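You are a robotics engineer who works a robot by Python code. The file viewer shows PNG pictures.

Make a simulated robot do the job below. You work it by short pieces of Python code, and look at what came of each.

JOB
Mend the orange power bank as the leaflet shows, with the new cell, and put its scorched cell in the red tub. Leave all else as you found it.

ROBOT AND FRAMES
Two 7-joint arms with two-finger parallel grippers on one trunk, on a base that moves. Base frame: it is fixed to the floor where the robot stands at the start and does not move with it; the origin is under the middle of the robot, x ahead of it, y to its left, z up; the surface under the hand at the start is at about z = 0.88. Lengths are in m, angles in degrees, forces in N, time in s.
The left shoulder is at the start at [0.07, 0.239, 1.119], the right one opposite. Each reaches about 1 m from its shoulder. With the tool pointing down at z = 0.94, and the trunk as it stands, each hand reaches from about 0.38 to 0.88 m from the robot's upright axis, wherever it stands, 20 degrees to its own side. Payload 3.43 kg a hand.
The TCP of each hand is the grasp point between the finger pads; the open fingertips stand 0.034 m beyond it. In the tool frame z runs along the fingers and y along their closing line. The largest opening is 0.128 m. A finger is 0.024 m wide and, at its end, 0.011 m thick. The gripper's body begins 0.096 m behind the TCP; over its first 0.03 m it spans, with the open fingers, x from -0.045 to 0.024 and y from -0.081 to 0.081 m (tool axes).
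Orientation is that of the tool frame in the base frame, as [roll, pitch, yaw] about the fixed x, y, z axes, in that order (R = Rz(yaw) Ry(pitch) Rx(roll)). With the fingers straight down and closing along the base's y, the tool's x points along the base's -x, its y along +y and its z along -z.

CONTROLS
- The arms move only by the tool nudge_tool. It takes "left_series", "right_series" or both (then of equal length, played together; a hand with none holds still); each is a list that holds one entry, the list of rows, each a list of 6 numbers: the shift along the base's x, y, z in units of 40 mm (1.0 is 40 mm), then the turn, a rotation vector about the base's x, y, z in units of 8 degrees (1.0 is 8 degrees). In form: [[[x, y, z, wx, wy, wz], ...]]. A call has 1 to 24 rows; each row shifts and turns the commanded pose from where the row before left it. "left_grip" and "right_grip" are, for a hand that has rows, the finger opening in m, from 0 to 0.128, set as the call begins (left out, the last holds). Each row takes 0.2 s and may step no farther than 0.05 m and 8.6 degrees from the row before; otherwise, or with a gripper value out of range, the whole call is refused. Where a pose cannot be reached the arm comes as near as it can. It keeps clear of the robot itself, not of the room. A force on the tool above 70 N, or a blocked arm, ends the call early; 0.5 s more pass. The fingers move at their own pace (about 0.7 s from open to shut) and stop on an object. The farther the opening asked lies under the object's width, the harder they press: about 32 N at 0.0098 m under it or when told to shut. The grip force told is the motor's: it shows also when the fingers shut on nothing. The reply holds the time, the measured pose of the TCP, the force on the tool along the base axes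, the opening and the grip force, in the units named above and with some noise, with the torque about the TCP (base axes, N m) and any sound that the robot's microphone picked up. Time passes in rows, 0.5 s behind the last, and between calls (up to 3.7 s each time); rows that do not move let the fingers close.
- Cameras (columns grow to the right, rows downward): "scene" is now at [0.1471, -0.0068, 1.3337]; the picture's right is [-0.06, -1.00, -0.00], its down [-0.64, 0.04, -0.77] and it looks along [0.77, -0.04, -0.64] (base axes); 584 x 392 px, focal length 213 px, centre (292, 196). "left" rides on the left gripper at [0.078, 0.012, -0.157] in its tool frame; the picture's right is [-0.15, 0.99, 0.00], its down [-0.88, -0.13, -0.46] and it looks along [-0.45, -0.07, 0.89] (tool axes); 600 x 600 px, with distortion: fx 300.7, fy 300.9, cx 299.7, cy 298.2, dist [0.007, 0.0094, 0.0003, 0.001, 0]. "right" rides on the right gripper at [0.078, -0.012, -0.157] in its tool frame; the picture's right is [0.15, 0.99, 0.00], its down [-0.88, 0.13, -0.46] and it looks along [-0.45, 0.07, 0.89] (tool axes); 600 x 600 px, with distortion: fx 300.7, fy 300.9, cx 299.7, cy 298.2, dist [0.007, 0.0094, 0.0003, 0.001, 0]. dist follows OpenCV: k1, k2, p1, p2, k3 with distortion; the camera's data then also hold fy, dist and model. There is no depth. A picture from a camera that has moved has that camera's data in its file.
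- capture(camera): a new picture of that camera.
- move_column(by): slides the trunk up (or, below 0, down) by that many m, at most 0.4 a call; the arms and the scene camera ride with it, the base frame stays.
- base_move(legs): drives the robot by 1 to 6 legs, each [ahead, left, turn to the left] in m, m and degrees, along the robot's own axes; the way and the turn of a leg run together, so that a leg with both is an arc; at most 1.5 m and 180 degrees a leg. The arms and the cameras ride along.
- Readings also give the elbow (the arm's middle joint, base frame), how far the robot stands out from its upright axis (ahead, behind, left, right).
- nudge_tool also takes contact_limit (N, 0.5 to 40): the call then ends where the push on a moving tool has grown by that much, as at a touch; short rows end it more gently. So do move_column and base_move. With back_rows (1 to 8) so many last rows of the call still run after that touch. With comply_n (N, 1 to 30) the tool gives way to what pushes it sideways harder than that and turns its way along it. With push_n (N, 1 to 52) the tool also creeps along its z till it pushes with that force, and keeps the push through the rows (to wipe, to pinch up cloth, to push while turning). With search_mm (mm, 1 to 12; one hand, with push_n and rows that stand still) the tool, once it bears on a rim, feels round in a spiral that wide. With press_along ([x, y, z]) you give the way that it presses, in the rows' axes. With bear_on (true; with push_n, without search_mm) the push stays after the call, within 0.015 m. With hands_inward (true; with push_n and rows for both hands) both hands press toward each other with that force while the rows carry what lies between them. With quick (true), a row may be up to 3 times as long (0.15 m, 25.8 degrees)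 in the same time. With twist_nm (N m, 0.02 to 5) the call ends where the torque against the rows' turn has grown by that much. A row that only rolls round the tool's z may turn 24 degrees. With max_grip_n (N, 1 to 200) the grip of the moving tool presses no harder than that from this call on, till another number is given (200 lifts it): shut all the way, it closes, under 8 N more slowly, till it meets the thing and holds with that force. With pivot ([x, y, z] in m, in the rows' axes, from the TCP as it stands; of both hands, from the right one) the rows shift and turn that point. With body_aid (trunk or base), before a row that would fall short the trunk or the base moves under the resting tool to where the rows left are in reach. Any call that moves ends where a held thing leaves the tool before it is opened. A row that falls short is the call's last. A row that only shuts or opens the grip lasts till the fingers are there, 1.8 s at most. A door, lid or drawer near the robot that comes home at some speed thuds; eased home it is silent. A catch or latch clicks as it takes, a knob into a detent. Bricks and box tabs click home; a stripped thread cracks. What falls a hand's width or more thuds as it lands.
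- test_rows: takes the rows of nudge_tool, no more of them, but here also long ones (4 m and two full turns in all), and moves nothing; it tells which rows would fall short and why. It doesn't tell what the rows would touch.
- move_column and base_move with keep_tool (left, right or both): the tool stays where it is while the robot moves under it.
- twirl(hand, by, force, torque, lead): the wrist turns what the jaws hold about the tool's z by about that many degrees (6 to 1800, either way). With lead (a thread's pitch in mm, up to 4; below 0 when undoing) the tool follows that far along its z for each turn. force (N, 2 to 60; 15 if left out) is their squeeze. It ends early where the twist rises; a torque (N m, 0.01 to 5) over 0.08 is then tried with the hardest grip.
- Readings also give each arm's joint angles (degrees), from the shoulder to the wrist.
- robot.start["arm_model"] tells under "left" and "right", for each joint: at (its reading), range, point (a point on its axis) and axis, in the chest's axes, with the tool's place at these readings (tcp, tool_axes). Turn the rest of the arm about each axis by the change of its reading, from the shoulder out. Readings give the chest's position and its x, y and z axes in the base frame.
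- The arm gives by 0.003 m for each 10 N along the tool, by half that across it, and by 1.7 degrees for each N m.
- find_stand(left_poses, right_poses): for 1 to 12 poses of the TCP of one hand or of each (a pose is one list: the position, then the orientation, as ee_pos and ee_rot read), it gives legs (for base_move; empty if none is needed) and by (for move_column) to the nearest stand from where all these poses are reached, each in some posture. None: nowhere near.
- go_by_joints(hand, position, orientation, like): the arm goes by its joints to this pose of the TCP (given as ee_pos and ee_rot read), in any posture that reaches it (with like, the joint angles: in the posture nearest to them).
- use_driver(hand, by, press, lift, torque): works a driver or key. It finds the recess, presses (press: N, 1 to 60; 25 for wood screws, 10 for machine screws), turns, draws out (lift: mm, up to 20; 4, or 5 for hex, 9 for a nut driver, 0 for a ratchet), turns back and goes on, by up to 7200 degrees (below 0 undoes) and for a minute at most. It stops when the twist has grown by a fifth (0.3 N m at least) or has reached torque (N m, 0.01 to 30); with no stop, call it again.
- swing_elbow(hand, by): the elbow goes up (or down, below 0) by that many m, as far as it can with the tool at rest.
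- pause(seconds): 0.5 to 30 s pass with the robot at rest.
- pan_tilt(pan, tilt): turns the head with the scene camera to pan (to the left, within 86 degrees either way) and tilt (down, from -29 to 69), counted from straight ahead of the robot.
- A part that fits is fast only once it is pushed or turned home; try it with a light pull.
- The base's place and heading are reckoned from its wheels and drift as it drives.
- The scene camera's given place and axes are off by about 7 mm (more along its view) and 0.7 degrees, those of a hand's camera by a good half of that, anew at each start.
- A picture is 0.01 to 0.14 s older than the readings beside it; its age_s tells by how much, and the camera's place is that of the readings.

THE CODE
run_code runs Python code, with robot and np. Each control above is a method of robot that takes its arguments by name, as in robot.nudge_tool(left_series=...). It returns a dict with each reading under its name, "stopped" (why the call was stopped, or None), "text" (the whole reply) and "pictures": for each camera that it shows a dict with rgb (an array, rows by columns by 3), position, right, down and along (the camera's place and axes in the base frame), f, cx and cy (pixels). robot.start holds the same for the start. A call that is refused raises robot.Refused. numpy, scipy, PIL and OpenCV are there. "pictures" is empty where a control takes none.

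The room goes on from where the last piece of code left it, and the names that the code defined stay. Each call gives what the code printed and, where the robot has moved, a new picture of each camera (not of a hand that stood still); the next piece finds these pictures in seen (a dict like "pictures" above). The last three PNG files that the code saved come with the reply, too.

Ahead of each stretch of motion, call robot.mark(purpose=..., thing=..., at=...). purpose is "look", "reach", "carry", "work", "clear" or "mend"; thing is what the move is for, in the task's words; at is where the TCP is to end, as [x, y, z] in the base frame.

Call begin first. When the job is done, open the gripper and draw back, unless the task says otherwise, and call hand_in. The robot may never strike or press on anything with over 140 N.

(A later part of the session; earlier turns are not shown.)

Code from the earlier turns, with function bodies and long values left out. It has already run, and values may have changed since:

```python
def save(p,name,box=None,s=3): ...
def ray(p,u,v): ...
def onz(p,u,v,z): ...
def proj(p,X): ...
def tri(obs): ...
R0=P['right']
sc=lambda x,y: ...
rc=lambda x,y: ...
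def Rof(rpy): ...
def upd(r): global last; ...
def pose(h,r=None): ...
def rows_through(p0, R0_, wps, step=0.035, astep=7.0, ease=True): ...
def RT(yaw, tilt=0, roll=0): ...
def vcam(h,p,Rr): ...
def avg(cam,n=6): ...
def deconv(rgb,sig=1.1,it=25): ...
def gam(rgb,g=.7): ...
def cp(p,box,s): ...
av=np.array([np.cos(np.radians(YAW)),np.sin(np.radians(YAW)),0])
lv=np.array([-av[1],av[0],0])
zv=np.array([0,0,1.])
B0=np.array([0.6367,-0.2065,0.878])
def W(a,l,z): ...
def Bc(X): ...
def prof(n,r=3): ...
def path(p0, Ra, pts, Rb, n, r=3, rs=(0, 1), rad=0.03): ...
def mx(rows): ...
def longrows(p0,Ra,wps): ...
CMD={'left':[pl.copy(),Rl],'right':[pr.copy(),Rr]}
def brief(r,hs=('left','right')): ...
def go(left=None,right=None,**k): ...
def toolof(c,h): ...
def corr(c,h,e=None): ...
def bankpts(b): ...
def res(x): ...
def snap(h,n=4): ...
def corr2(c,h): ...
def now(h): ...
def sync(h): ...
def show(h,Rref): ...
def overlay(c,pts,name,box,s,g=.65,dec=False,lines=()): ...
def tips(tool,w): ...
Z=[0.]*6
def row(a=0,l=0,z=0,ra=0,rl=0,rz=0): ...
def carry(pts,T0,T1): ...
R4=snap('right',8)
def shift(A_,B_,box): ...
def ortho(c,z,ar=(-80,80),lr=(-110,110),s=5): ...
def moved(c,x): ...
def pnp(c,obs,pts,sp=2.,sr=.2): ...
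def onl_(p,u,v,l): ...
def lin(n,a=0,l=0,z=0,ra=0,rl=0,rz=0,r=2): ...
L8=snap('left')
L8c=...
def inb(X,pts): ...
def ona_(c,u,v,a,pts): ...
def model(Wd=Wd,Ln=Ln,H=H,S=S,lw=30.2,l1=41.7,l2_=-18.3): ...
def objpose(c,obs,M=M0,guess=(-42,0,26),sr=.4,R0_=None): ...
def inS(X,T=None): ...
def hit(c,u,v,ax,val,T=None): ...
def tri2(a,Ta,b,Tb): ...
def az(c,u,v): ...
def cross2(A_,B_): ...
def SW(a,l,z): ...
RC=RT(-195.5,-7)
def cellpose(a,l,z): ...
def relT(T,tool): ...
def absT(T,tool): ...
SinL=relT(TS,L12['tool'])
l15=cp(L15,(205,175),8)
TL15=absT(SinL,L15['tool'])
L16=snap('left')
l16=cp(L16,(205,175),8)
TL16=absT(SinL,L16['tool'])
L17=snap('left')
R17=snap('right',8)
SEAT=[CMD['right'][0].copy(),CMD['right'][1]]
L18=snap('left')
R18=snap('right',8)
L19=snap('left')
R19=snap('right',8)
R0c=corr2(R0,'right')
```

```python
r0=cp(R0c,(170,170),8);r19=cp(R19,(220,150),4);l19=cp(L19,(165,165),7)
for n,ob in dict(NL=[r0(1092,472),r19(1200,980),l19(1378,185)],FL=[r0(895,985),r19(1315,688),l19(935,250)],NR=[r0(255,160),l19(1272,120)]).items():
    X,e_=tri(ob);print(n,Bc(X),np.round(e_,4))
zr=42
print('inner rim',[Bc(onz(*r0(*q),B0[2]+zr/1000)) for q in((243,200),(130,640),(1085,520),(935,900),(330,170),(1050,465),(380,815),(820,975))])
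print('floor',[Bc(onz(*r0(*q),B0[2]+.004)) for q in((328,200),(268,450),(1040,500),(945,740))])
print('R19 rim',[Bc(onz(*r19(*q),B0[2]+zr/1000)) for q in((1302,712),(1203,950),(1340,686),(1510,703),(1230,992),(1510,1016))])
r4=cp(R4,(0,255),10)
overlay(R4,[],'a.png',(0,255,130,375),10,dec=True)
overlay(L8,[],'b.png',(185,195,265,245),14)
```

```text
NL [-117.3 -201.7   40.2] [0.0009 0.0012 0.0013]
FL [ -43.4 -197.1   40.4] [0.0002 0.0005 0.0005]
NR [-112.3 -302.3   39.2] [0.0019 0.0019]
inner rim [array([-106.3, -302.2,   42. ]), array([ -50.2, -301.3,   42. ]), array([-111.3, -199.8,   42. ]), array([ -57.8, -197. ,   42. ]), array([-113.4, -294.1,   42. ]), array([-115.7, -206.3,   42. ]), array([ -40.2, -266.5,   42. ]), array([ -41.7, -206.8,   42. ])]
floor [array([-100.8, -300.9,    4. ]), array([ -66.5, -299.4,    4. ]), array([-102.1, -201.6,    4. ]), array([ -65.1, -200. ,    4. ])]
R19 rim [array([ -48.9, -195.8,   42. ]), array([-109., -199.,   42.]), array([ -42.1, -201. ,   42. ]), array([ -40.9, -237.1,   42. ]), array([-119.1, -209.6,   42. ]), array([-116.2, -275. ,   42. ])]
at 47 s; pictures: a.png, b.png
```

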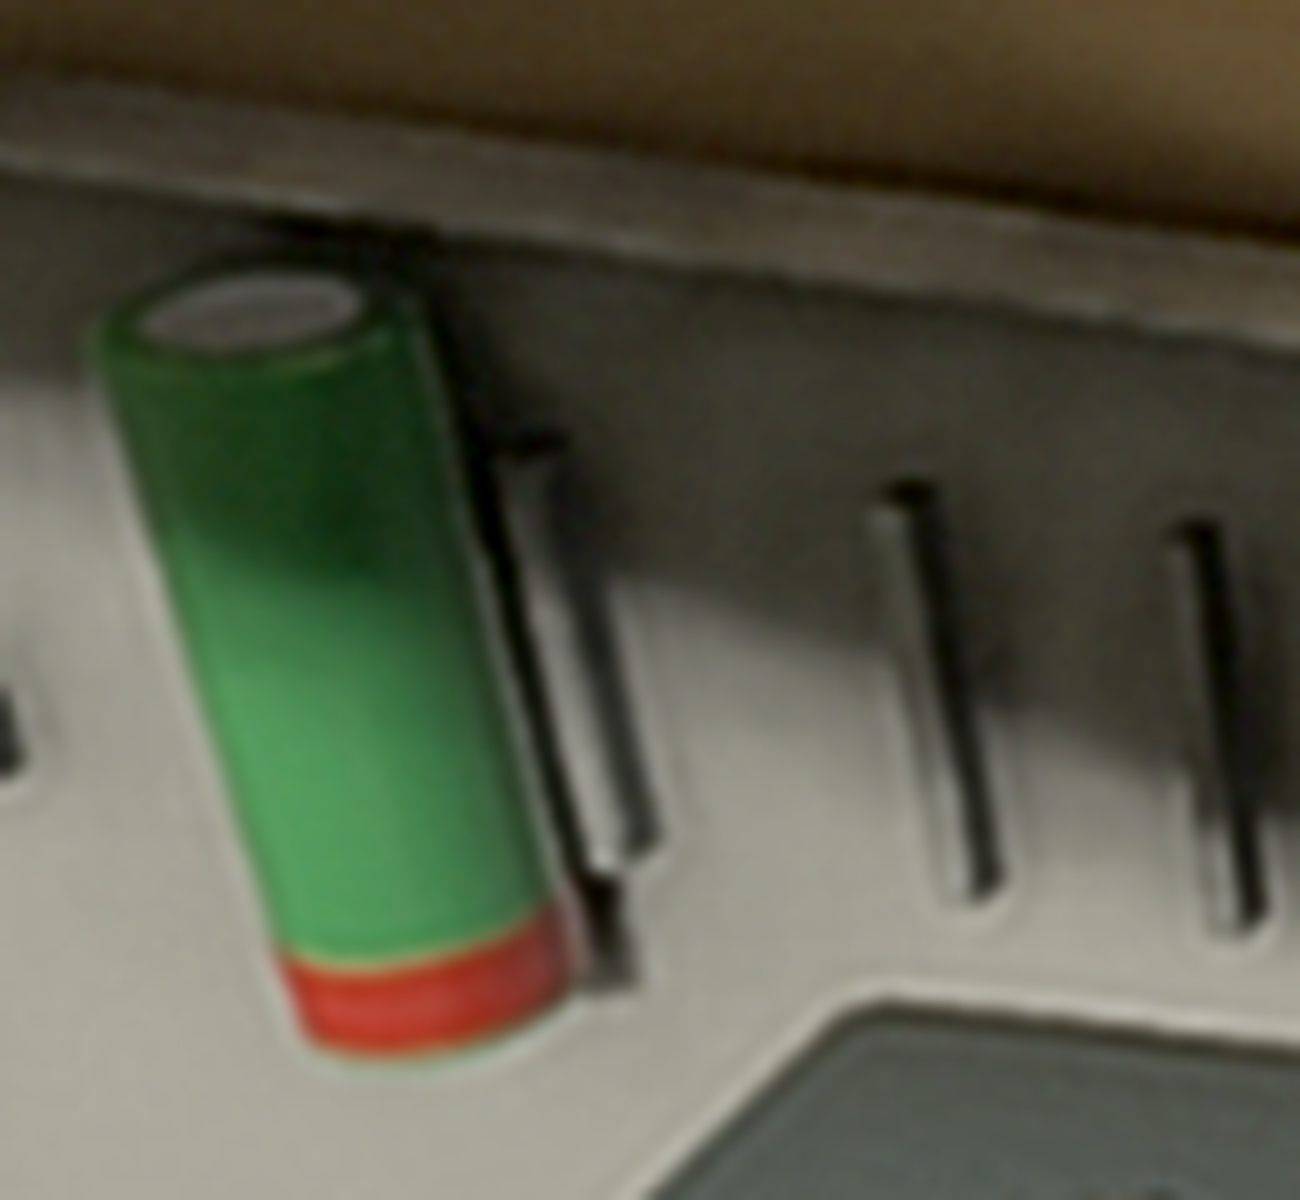

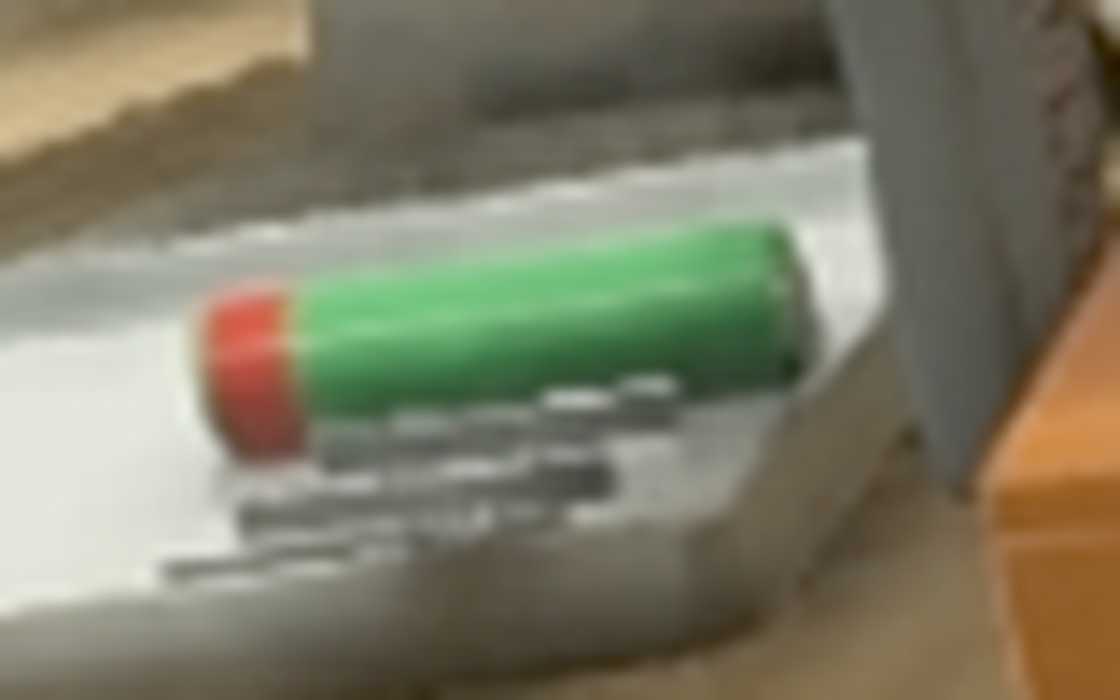

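```python
RTUB=RT(-193,-7);TUB=W(-.080,-.250,.053)
robot.mark(purpose="carry", thing="scorched cell", at=TUB.round(4).tolist())
p,Rq=CMD['right']
rr=path(p,Rq,[W(-.080,-.250,.116),TUB+zv*.031],RTUB,13,r=3,rad=.03);print(mx(rr))
r=go(right=rr);show('right',RTUB)
L20=snap('left');R20=snap('right',6)
outer=[R20['tool'][0]+R20['tool'][1].apply((sx*.012,sy*.046,.034))-zv*dz for sx in(1,-1) for sy in(1,-1) for dz in(.011,.031)]
overlay(R20,outer,'a.png',(180,60,460,380),4,dec=True)
```

```text
(np.float64(0.0292), np.float64(0.25))
left meas [-43.3  12.5  25.5] cmd [-40.6  12.   27. ] roterr [ 0.39  0.09 -0.1 ] F [-1.0, 0.3, -1.2] T [0.03, -0.01, 0.02] w 0.0576 g 31.8 j [50.0, 8.1, -52.2, 73.4, 125.7, -59.7, 103.4]
right meas [ -81.1 -248.4   80.9] cmd [ -80. -250.   84.] roterr [ 0.07 -0.12  0.31] F [-0.2, 0.3, 0.2] T [0.0, -0.01, -0.01] w 0.0641 g 31.4 j [94.9, 74.4, -82.8, 121.9, -89.0, 95.7, 60.1]
stopped: None | clock: 50.3 | right joints allow a turn about the tool's z of: [110.0, -230.0] | chest position: [0.0041, -0.001, 1.1213]
right now [ -81.3 -251.5   81.7] rot(a,l,z) [ 0.08 -0.08  0.17]
at 50 s; pictures: scene, right, a.png
```

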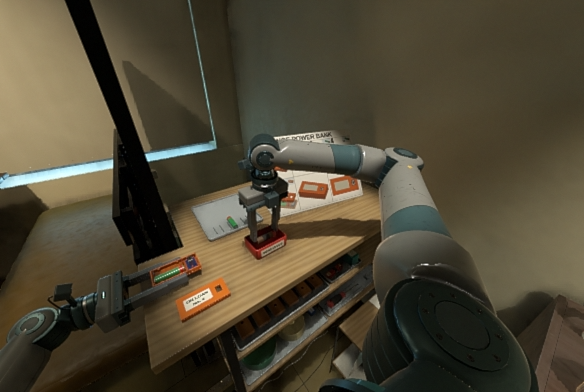

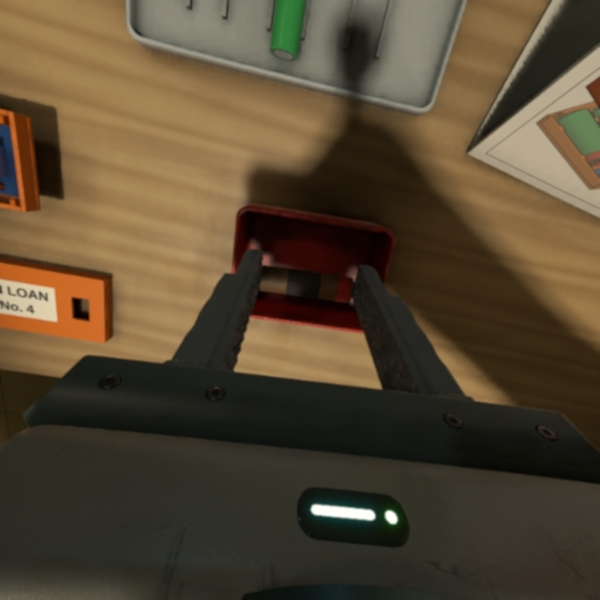

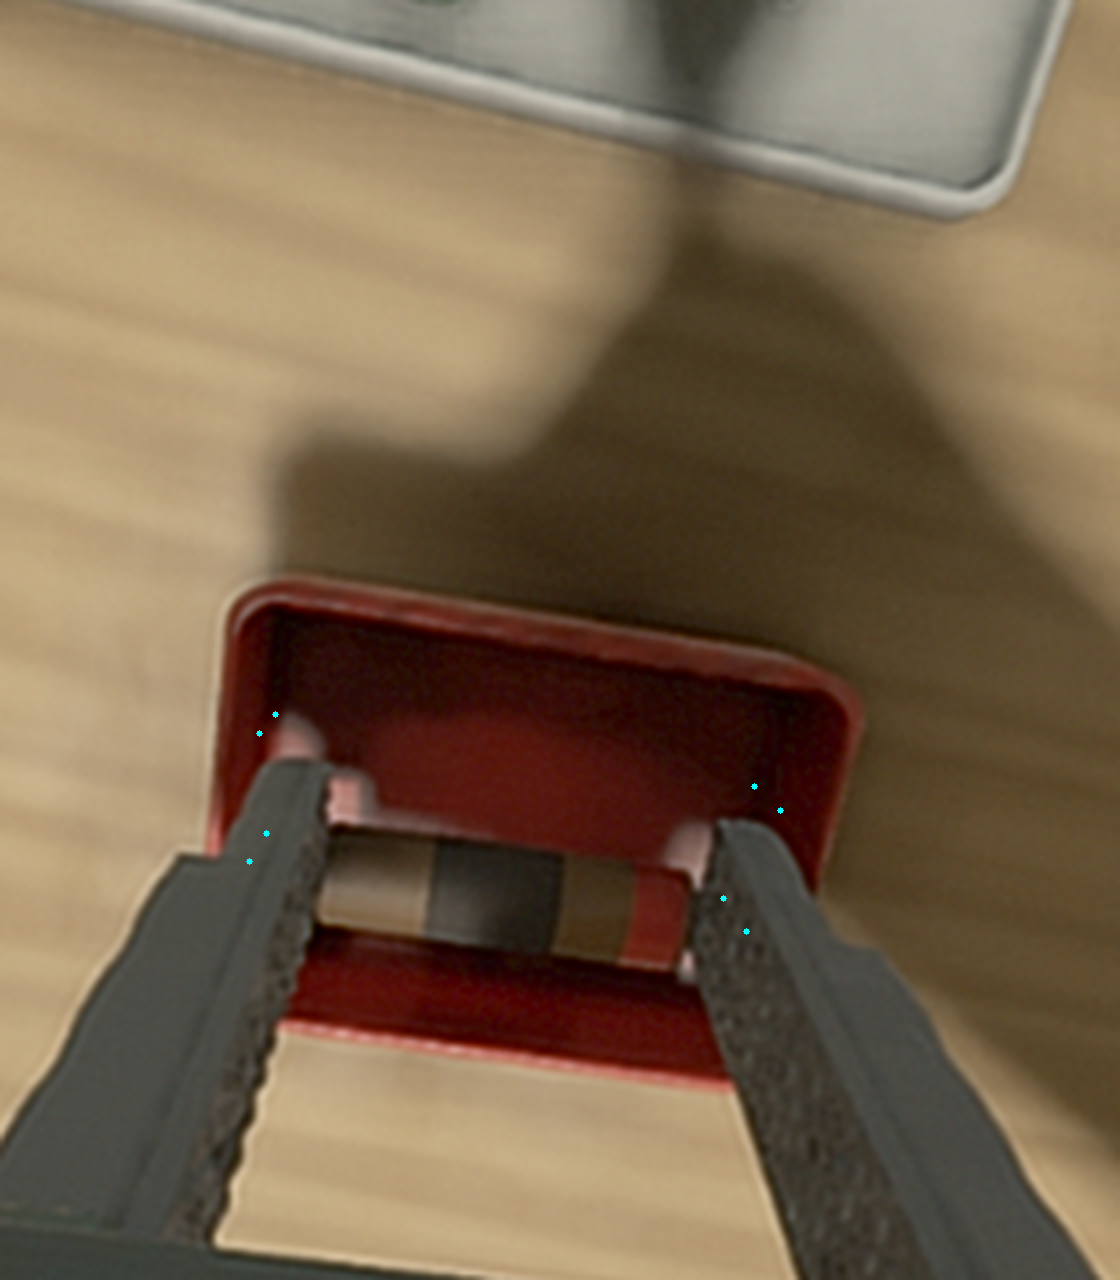

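```python
r=go(right=[row(z=-5,l=-.5),row(z=-5),row(z=-5),row(z=-5),row(z=-4.5),row(z=-3),row(z=-2),row(z=-1.5),row(z=-1.2),Z],contact_limit=2.5)
show('right',RTUB)
R21=snap('right',6)
overlay(R21,[],'a.png',(180,0,460,380),4,dec=True)
l8b=cp(L8c,(185,195),14)
X1,e_=tri([r4(250,312),(R20,284.5,53.5),l8b(795,305)]);print(Bc(X1),np.round(e_,4))
X2,e_=tri([r4(445,1015),l8b(222,378)]);print(Bc(X2),np.round(e_,4))
for zc in (13,14):print([Bc(onz(*q,B0[2]+zc/1000)) for q in(r4(250,312),r4(445,1015),(R20,284.5,53.5),(R20,291,0))])
```

```text
left meas [-43.4  12.5  25.4] cmd [-40.6  12.   27. ] roterr [0.38 0.09 0.1 ] F [-0.9, 0.3, -1.1] T [0.01, -0.01, -0.02] w 0.0576 g 32.0 j [50.0, 8.1, -52.2, 73.4, 125.7, -59.7, 103.3]
right meas [ -81.6 -250.8   54.7] cmd [ -80.  -250.5   51.8] roterr [ 0.07 -0.12  0.21] F [0.0, 0.5, 1.6] T [0.04, 0.04, 0.02] w 0.0641 g 31.8 j [91.7, 75.1, -83.9, 122.4, -91.8, 92.6, 60.0]
stopped: stopped in row 9 (right hand): the force on the tool changed by as much as was asked; the commanded pose now lies on the row's line, as far along as the tool got | clock: 52.6 | right joints allow a turn about the tool's z of: [110.0, -230.0] | chest position: [0.004, -0.0008, 1.1213] | stopped in row 9 (right hand): the force on the tool changed by as much as was asked; the commanded pose now lies on the row's line, as far along as the tool got
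right now [ -81.9 -251.9   53.5] rot(a,l,z) [ 0.24 -0.04  0.09]
[  53.  -209.4   11.3] [0.0029 0.0027 0.0021]
[ 115.  -202.6   16. ] [0.0001 0.0001]
[array([  52.4, -204.3,   13. ]), array([ 117.9, -205.4,   13. ]), array([  50.6, -211.6,   13. ]), array([  76.4, -211. ,   13. ])]
[array([  51.8, -203.4,   14. ]), array([ 117. , -204.5,   14. ]), array([  50.2, -211.7,   14. ]), array([  75.9, -211.1,   14. ])]
at 53 s; pictures: scene, right, a.png
```

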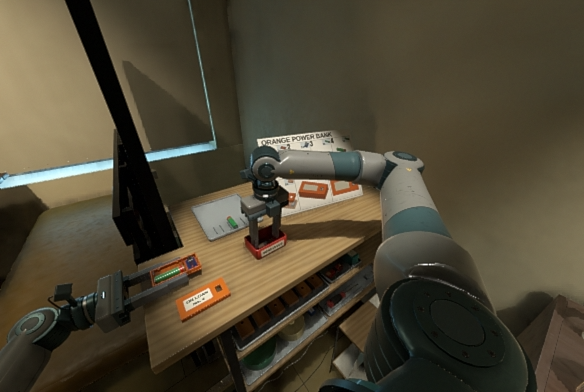

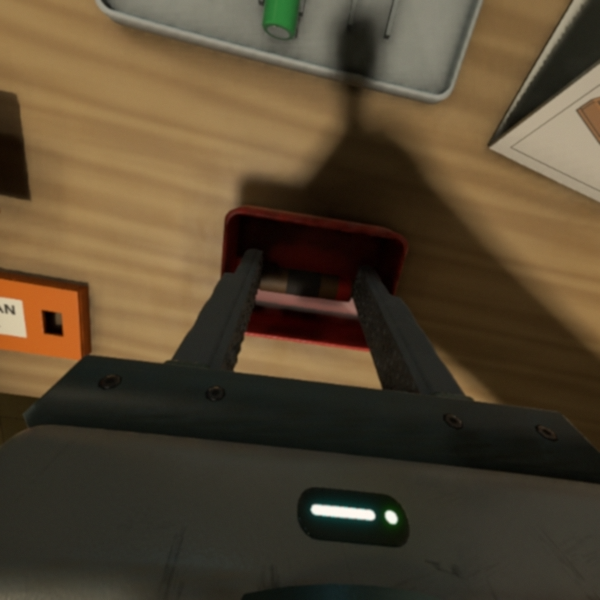

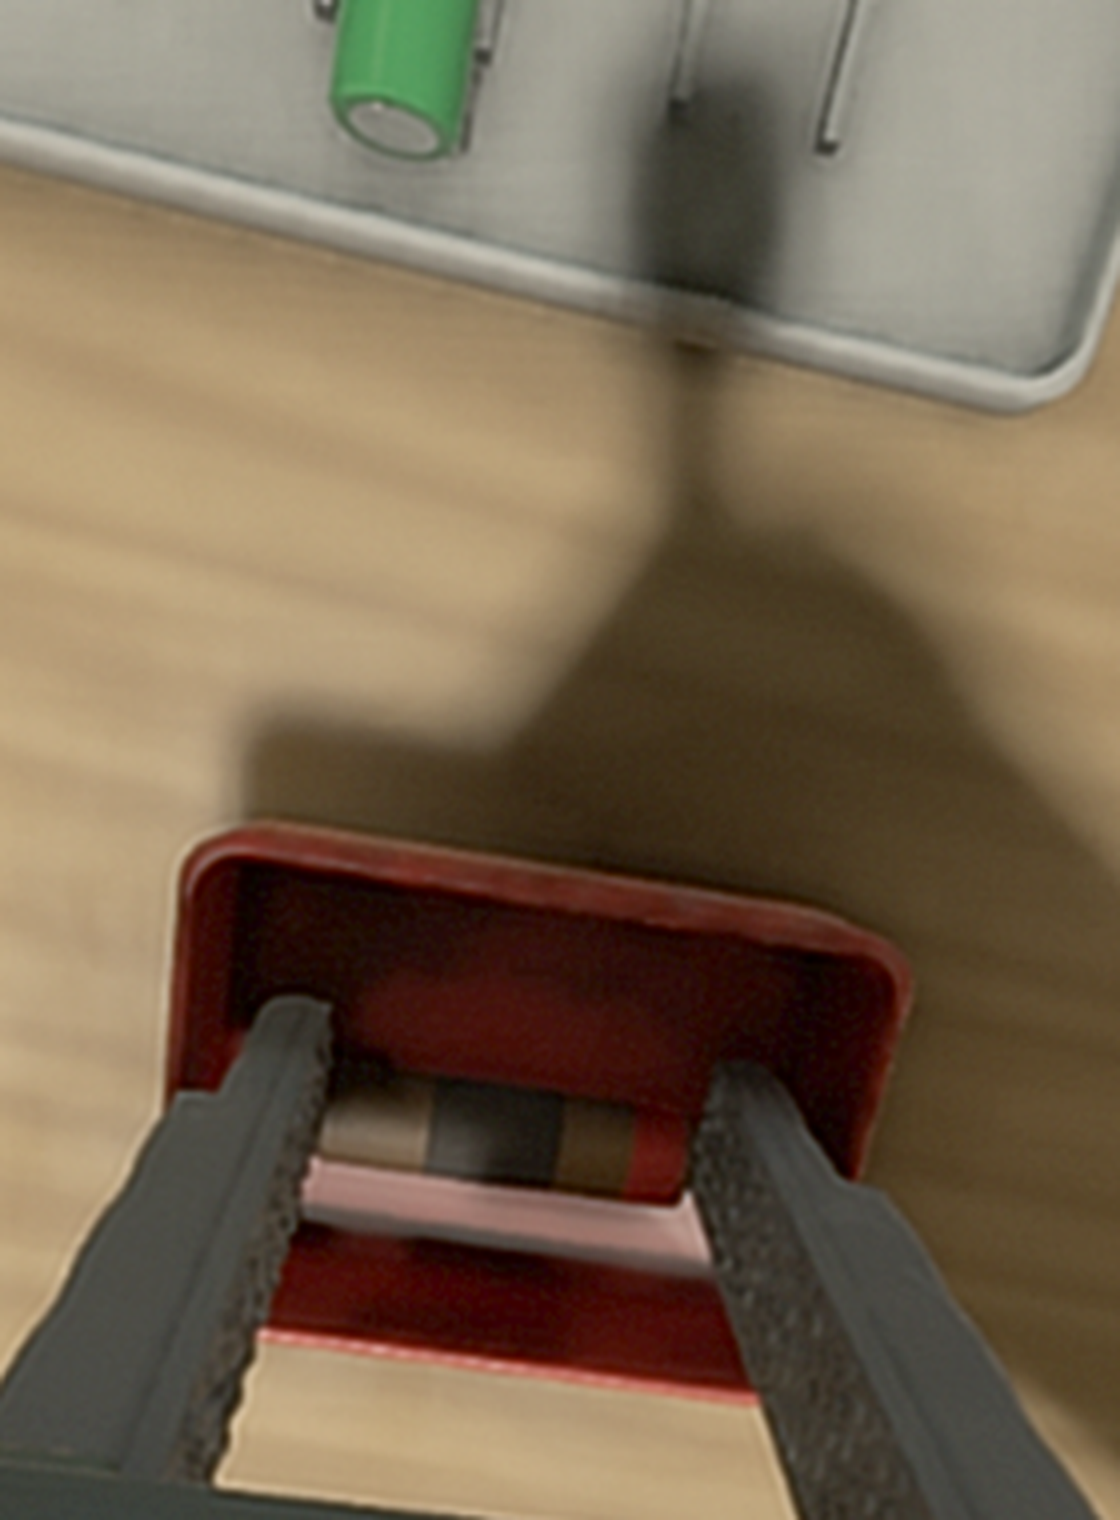

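```python
CMD['right'][0]=W(-.080,-.2505,.0538)
p,Rq=CMD['right']
robot.mark(purpose="clear", thing="scorched cell", at=(p+zv*.04).round(4).tolist())
r=go(right=[Z],right_grip=0.071)
RN=RT(-105,-7);NEW=W(.084,-.2047,.054)
robot.mark(purpose="reach", thing="new cell", at=NEW.round(4).tolist())
rr=path(p,Rq,[p+zv*.048,NEW+zv*.044,NEW+zv*.014],RN,19,r=2,rs=(.15,.94),rad=.024);print(mx(rr))
r=go(right=rr);show('right',RN)
L22=snap('left');R22=snap('right',8)
overlay(R22,tips(R22['tool'],.071),'a.png',(220,200,470,380),6,dec=True)
overlay(L22,tips(R22['tool'],.071),'b.png',(140,185,260,275),12)
```

```text
left meas [-43.3  12.6  25.5] cmd [-40.6  12.   27. ] roterr [0.38 0.09 0.2 ] F [-0.3, -0.1, -1.1] T [0.03, -0.01, 0.03] w 0.0576 g 32.4 j [50.0, 8.1, -52.2, 73.4, 125.7, -59.7, 103.4]
right meas [ -82.  -250.8   52.9] cmd [ -80.  -250.5   53.8] roterr [ 0.1  -0.02  0.21] F [0.6, 1.1, -0.2] T [0.02, -0.02, 0.02] w 0.0707 g 0.1 j [91.7, 75.1, -83.9, 122.5, -91.7, 92.6, 60.1]
stopped: None | clock: 53.1 | left_mean force: [0.37, -0.09, -0.82] | right_mean force: [-0.22, 0.25, 0.36] | right joints allow a turn about the tool's z of: [110.0, -230.0] | chest position: [0.0042, -0.001, 1.1213]
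(np.float64(0.0137), np.float64(6.55))
left meas [-43.3  12.6  25.5] cmd [-40.6  12.   27. ] roterr [ 0.39  0.09 -0.  ] F [-0.6, 0.0, -0.9] T [0.02, 0.0, 0.02] w 0.0576 g 32.4 j [50.0, 8.1, -52.2, 73.6, 125.6, -59.6, 103.5]
right meas [  84.3 -205.8   68.6] cmd [  84.  -204.7   68. ] roterr [-0.04  0.22 -0.18] F [0.0, 0.3, 0.5] T [0.01, 0.01, 0.03] w 0.0707 g 0.1 j [90.1, 54.9, -80.0, 81.6, -86.3, 95.4, -47.6]
stopped: None | clock: 57.4 | right joints allow a turn about the tool's z of: [220.0, -120.0] | chest position: [0.0059, -0.0025, 1.121]
right now [  84.7 -206.9   68.8] rot(a,l,z) [-0.11  0.41 -0.28]
at 57 s; pictures: scene, right, a.png, b.png
```

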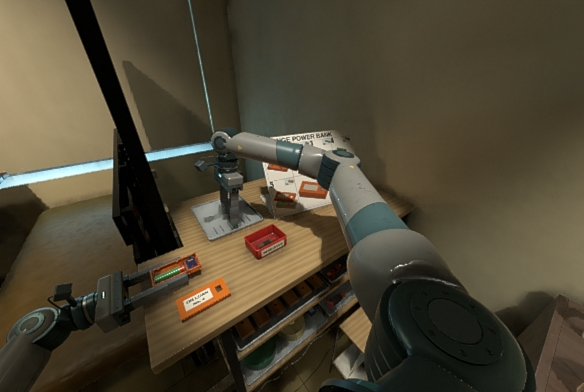

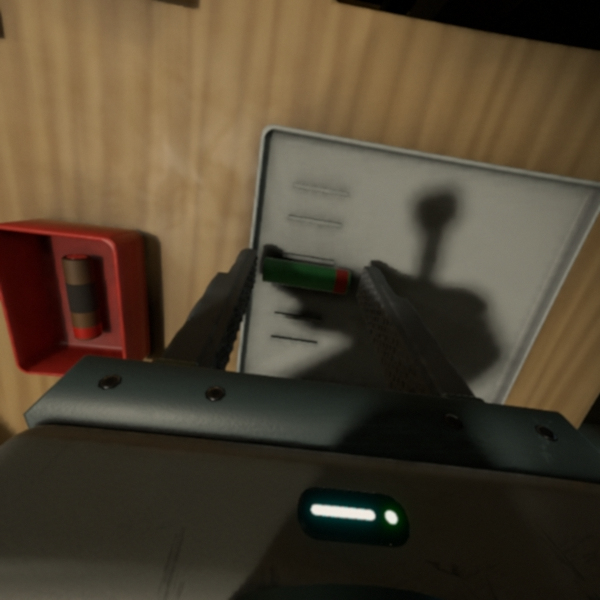

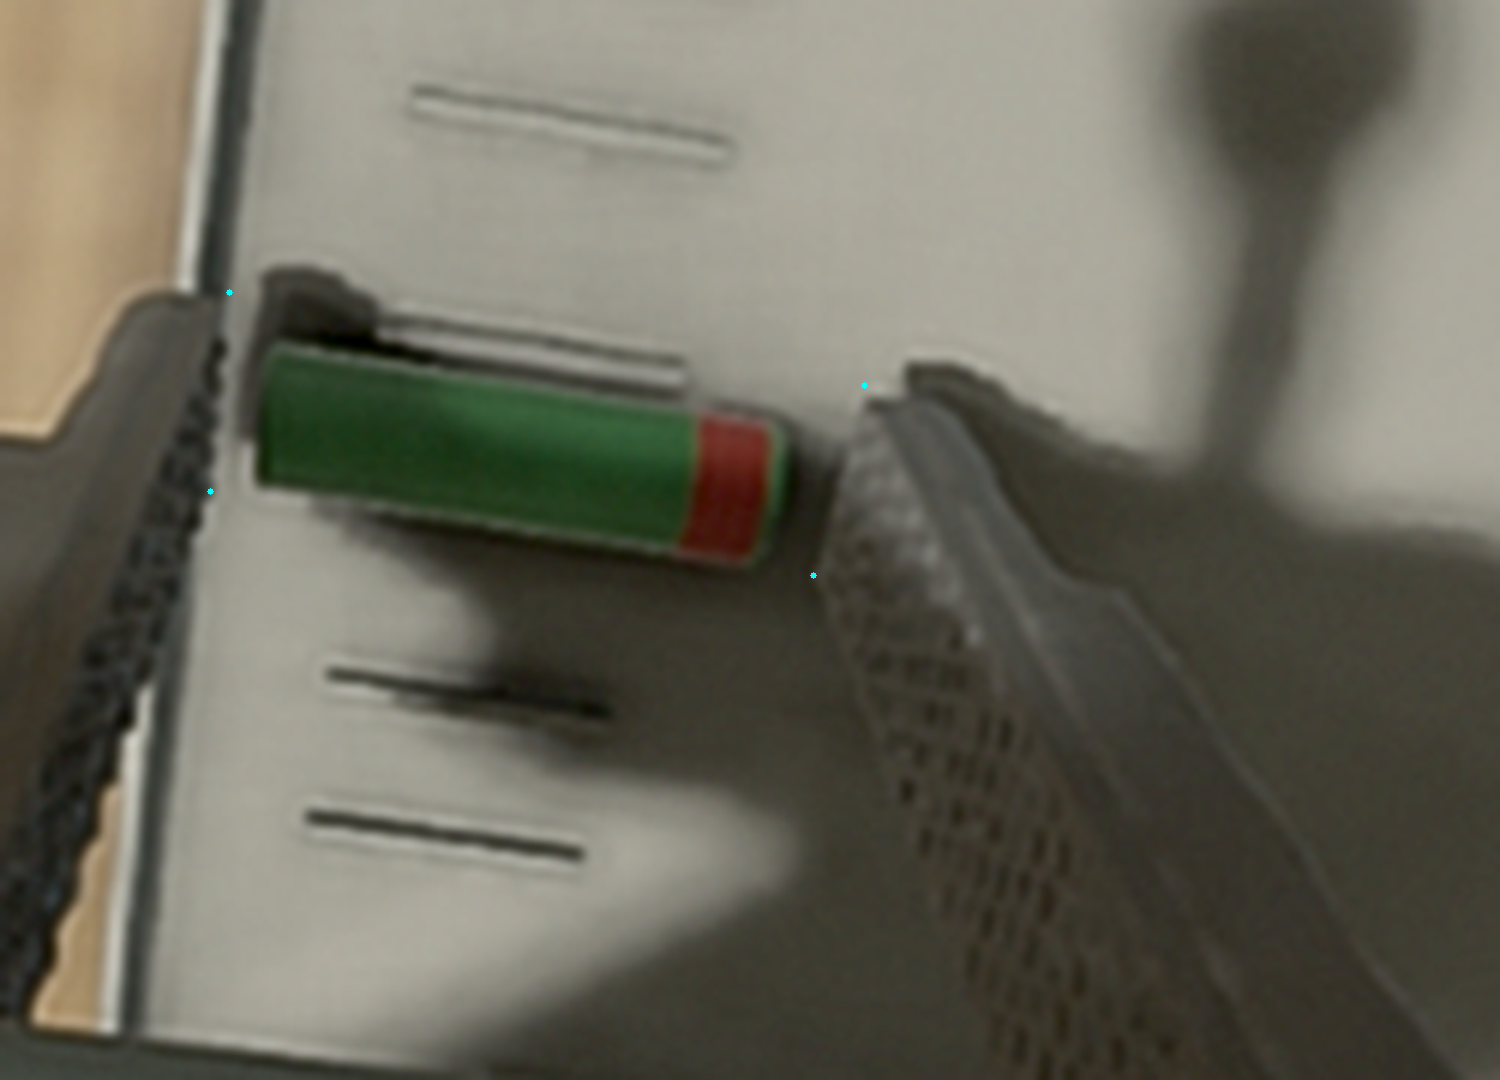

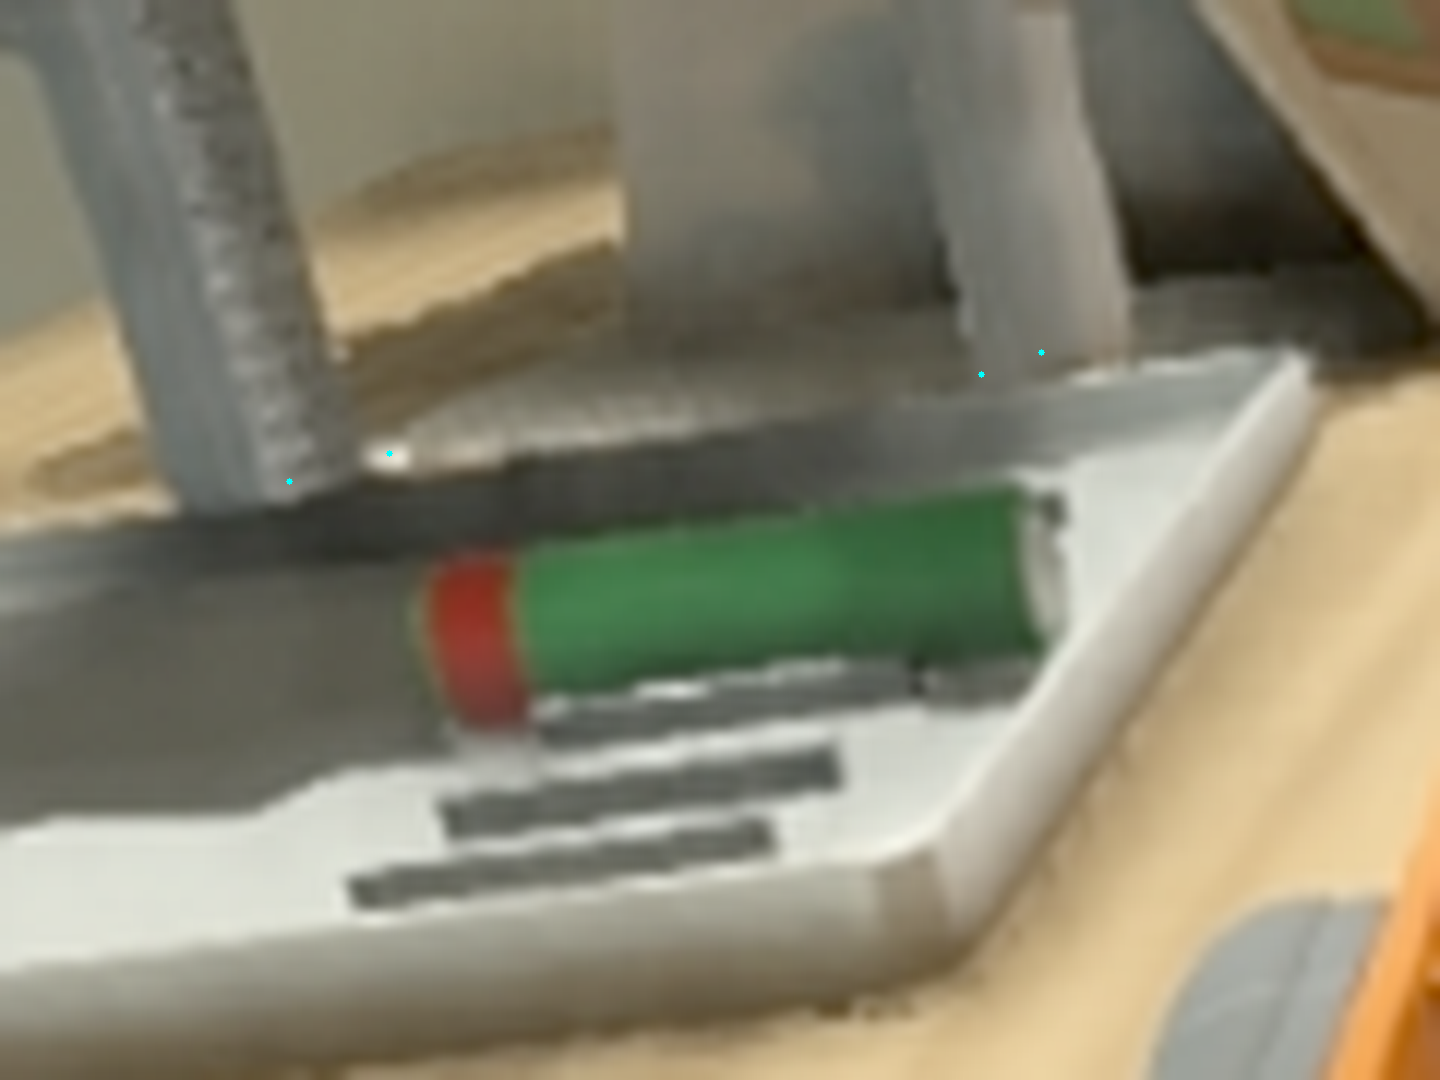

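```python
r17=cp(R17,(220,200),6);r22=cp(R22,(220,200),6);l22=cp(L22,(140,185),12)
def hz(c,u,v,dz):  # point on ray at height dz (mm) relative to the TCP, in (a,l,z) rel. to TCP
    X=onz(c,u,v,c['tool'][0][2]+dz/1000)-c['tool'][0];return np.round(np.array([X@av,X@lv,X[2]])*1000,1)
print('old',[hz(*r17(*q),-39.7) for q in((251,465),(706,532),(786,539))])
for q,ql in(((266,413),(1040,570)),((688,485),(535,633)),((775,494),(440,645))):
    X,e_=tri([r22(*q),l22(ql[0]+16,ql[1]-20)]);print(Bc(X)-Bc(R22['tool'][0]),np.round(e_,4))
for dz in(-54,-55):print('new',[hz(*r22(*q),dz) for q in((266,413),(688,485),(775,494))])
print('ribs',[hz(*r22(*q),-59) for q in((305,818),(584,854),(412,93),(732,143))])
```

```text
old [array([ -5.2,  31.7, -39.7]), array([ -5.9, -22.7, -39.7]), array([ -5.5, -32.3, -39.7])]
[-32.5  -3.3 -54.7] [0.0007 0.0007]
[ 22.   -4.3 -53.7] [0.0002 0.0002]
[ 32.7  -4.  -53.4] [0.0002 0.0002]
new [array([-31.8,  -2.9, -54. ]), array([ 21.9,  -4.5, -54. ]), array([ 33. ,  -4.1, -54. ])]
new [array([-31.8,  -3.1, -55. ]), array([ 22.1,  -4.8, -55. ]), array([ 33.2,  -4.4, -55. ])]
ribs [array([-20.7, -60.7, -59. ]), array([ 18.4, -60.8, -59. ]), array([-19.1,  37.4, -59. ]), array([ 19.9,  37.2, -59. ])]
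at 57 s; pictures: none, as the robot has not moved
```

```python
r=go(right=[row(l=.9,z=-4.3,rz=-.2),row(l=.5,z=-4.5),row(z=-3.2),row(z=-1.8),Z],contact_limit=3)
L23=snap('left');R23=snap('right',8)
overlay(R23,[],'a.png',(220,200,470,380),6,dec=True)
overlay(L23,tips(R23['tool'],.071),'b.png',(140,185,260,275),12)
```

```text
left meas [-43.3  12.5  25.4] cmd [-40.6  12.   27. ] roterr [ 0.38 -0.01 -0.  ] F [0.5, 0.0, -0.6] T [0.02, 0.01, 0.0] w 0.0576 g 31.5 j [50.0, 8.1, -52.2, 73.5, 125.6, -59.7, 103.3]
right meas [  83.9 -204.2   54. ] cmd [  84.  -203.3   54.2] roterr [-0.04  0.22 -0.08] F [0.4, -0.7, -0.3] T [0.0, 0.0, 0.0] w 0.0707 g 0.0 j [89.6, 55.2, -81.6, 82.1, -86.3, 93.3, -47.5]
stopped: None | clock: 59.2 | right joints allow a turn about the tool's z of: [220.0, -120.0] | chest position: [0.0045, -0.0025, 1.1234]
at 59 s; pictures: scene, right, a.png, b.png
```

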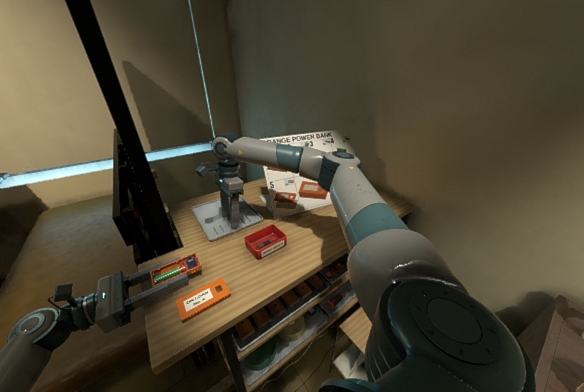

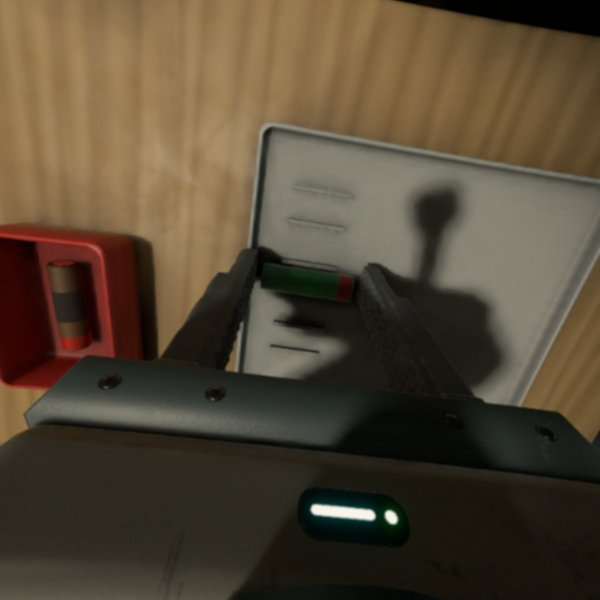

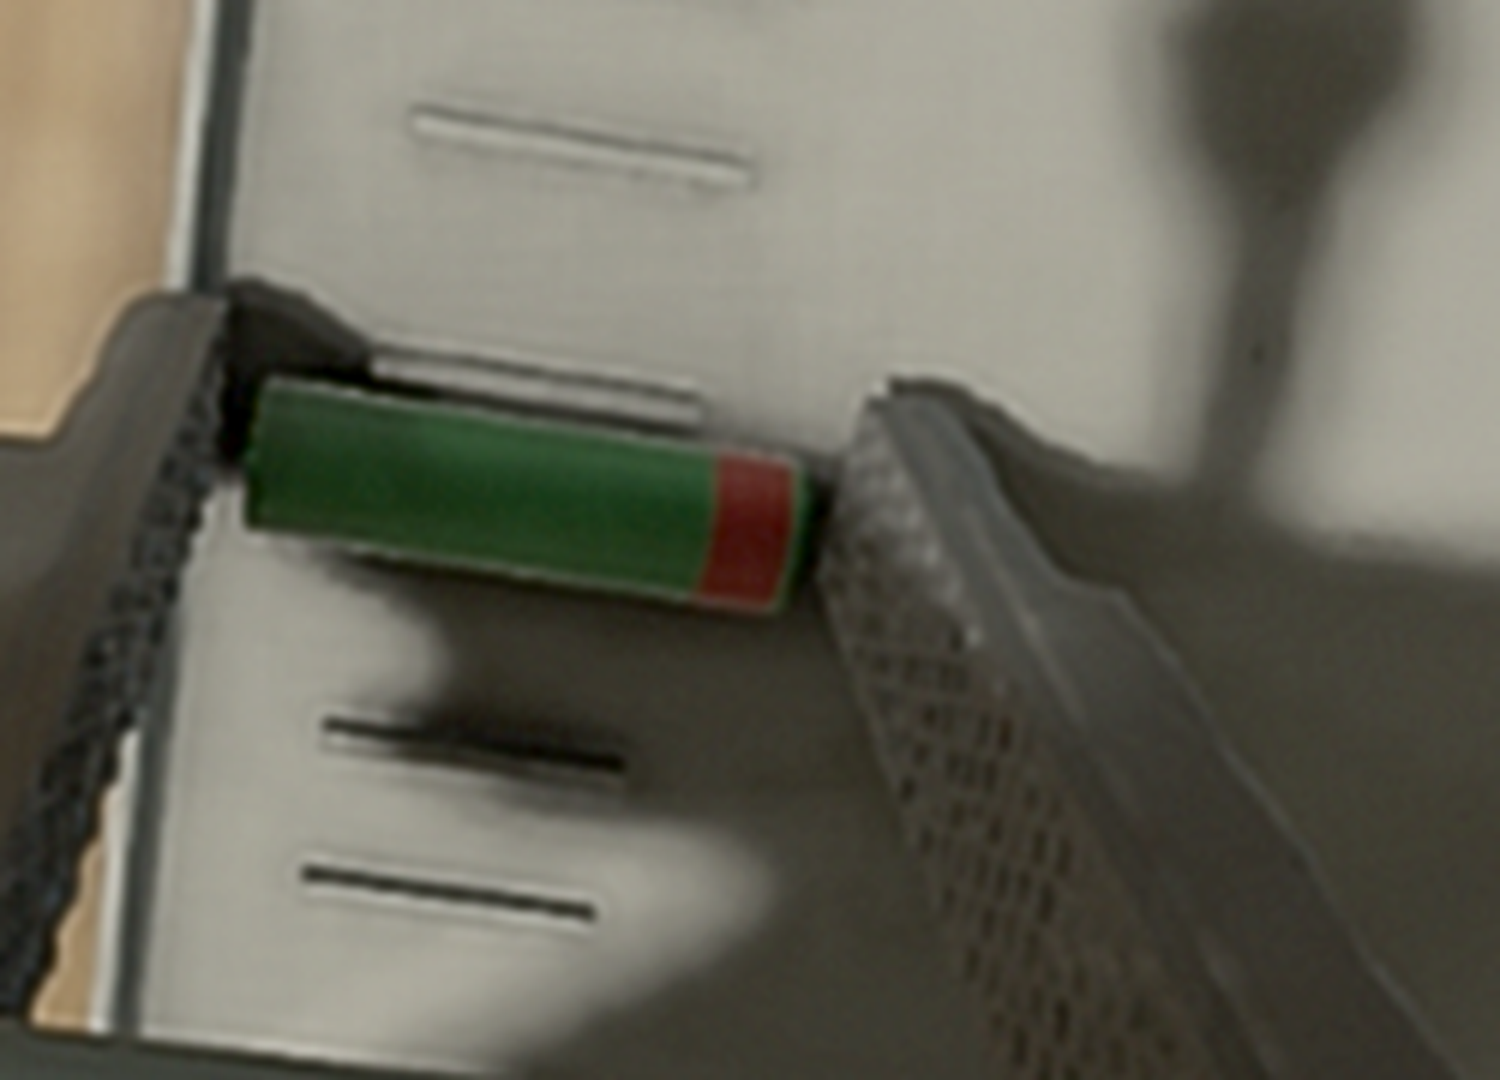

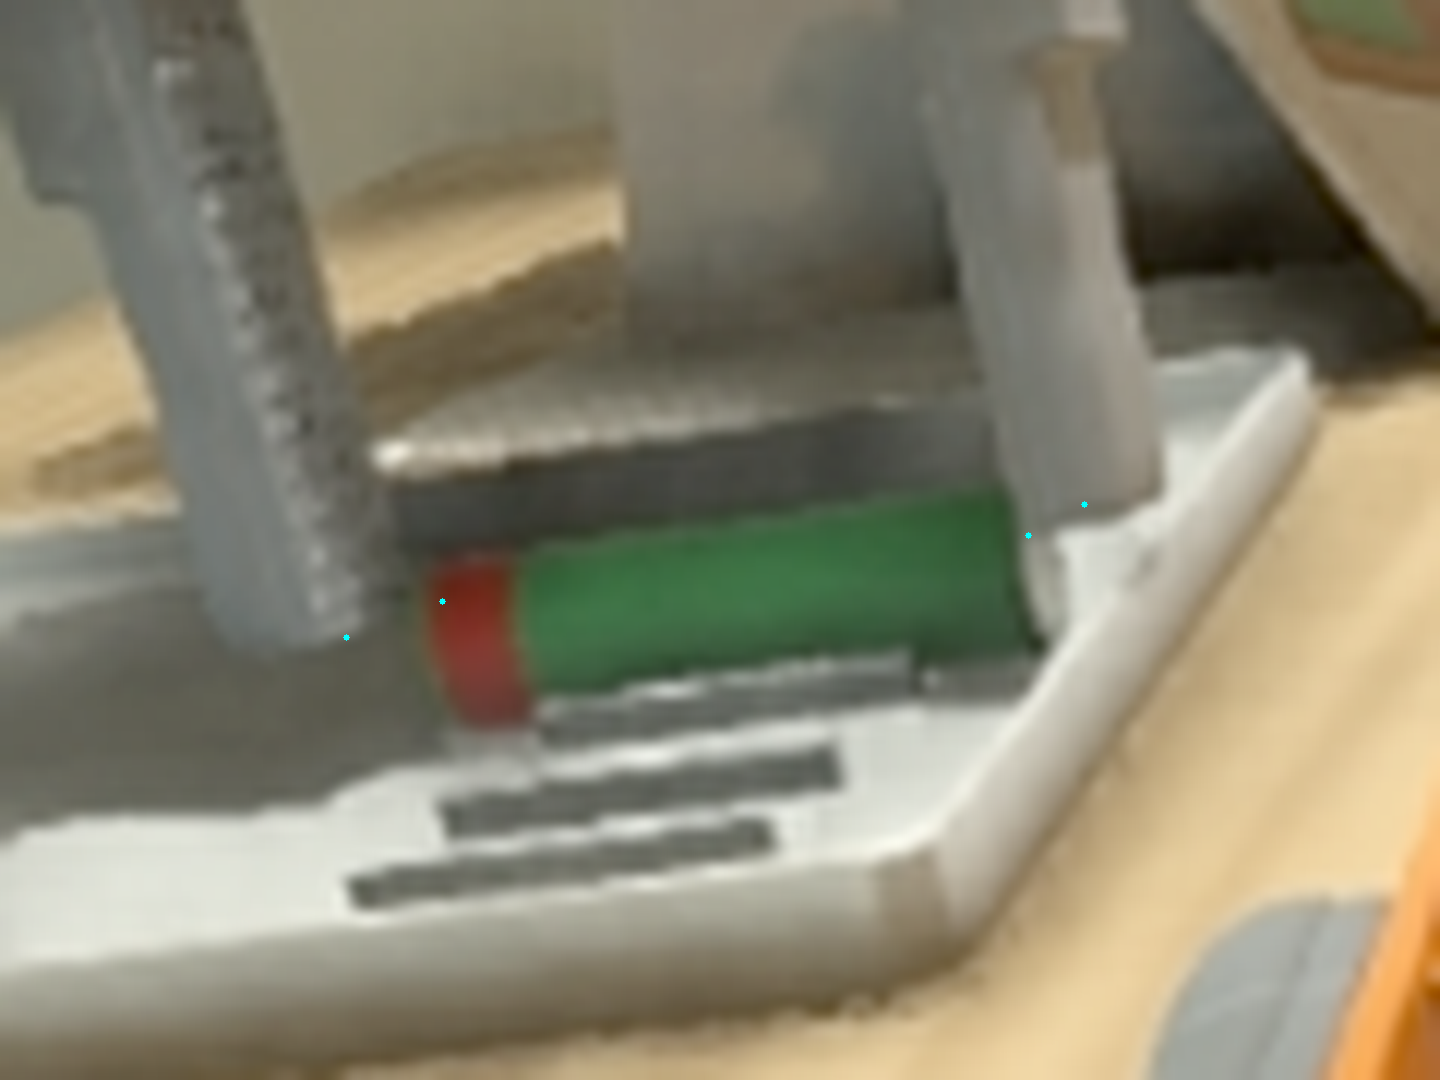

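```python
r=go(right=[Z,Z,Z],right_grip=0.054)
assert 0.062<r['right_gripper_width']<0.067 and r['right_gripper_force']>25
robot.mark(purpose="carry", thing="new cell", at=SEAT[0].round(4).tolist())
r=go(right=[row(z=2.5),row(z=4.5),row(z=6)])
R24=snap('right',4)
overlay(R24,[],'c.png',(220,200,470,380),4,dec=True)
assert r['stopped'] is None and 0.062<r['right_gripper_width']<0.067
p,Rq=CMD['right'];hov=SEAT[0]+zv*.018
rr=path(p,Rq,[p+zv*.052,SEAT[0]+zv*.045,hov],SEAT[1],20,r=2,rs=(.06,.92),rad=.026);print(mx(rr))
r=go(right=rr);show('right',RC)
L25=snap('left');R25=snap('right',8)
overlay(L25,[],'a.png',(205,175,395,345),8)
overlay(R25,[],'b.png',(220,200,470,380),6,dec=True)
```

```text
left meas [-43.2  12.6  25.5] cmd [-40.6  12.   27. ] roterr [0.39 0.09 0.1 ] F [0.0, -0.5, -1.4] T [0.04, -0.05, 0.01] w 0.0576 g 32.0 j [50.0, 8.1, -52.2, 73.5, 125.6, -59.7, 103.4]
right meas [  84.5 -204.3   54.4] cmd [  84.  -203.3   54.2] roterr [ 0.08  0.29 -0.06] F [0.7, 0.6, -0.2] T [-0.02, 0.0, 0.03] w 0.0639 g 32.0 j [89.6, 55.1, -81.6, 81.9, -86.2, 93.4, -47.6]
stopped: None | clock: 60.1 | left_mean force: [-0.22, -0.09, -0.89] | right_mean force: [-0.1, -0.01, -0.22] | right joints allow a turn about the tool's z of: [220.0, -120.0] | chest position: [0.0045, -0.0025, 1.1234]
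left meas [-43.2  12.6  25.4] cmd [-40.6  12.   27. ] roterr [0.39 0.09 0.1 ] F [-0.6, -0.5, -1.7] T [0.0, 0.01, 0.01] w 0.0576 g 31.8 j [50.0, 8.1, -52.2, 73.5, 125.6, -59.7, 103.4]
right meas [  84.8 -204.6   68.2] cmd [  84.  -203.3   67.2] roterr [ 0.08  0.29 -0.06] F [-0.8, -0.9, 0.2] T [0.01, -0.01, 0.0] w 0.0639 g 31.7 j [90.7, 55.0, -81.1, 81.7, -85.7, 94.7, -47.5]
stopped: None | clock: 61.2 | right joints allow a turn about the tool's z of: [220.0, -120.0] | chest position: [0.0045, -0.0025, 1.1234]
(np.float64(0.0169), np.float64(5.83))
left meas [-43.4  12.7  25.5] cmd [-40.6  12.   27. ] roterr [ 0.37  0.19 -0.1 ] F [0.5, -0.4, -1.1] T [0.01, -0.01, -0.01] w 0.0576 g 31.6 j [50.2, 8.2, -52.2, 73.9, 125.5, -59.4, 103.9]
right meas [-24.   10.9  95.9] cmd [-24.6  12.7  95.5] roterr [ 0.1  -0.03  0.21] F [-1.2, 0.2, -0.1] T [-0.03, 0.03, -0.02] w 0.0639 g 31.9 j [96.7, 38.0, -85.0, 104.7, -89.6, 96.3, 81.8]
stopped: None | clock: 65.7 | right joints allow a turn about the tool's z of: [90.0, -250.0] | chest position: [0.0047, 0.0003, 1.1183]
right now [-24.1   8.5  96.4] rot(a,l,z) [0.22 0.11 0.24]
at 66 s; pictures: scene, right, c.png, a.png, b.png
```

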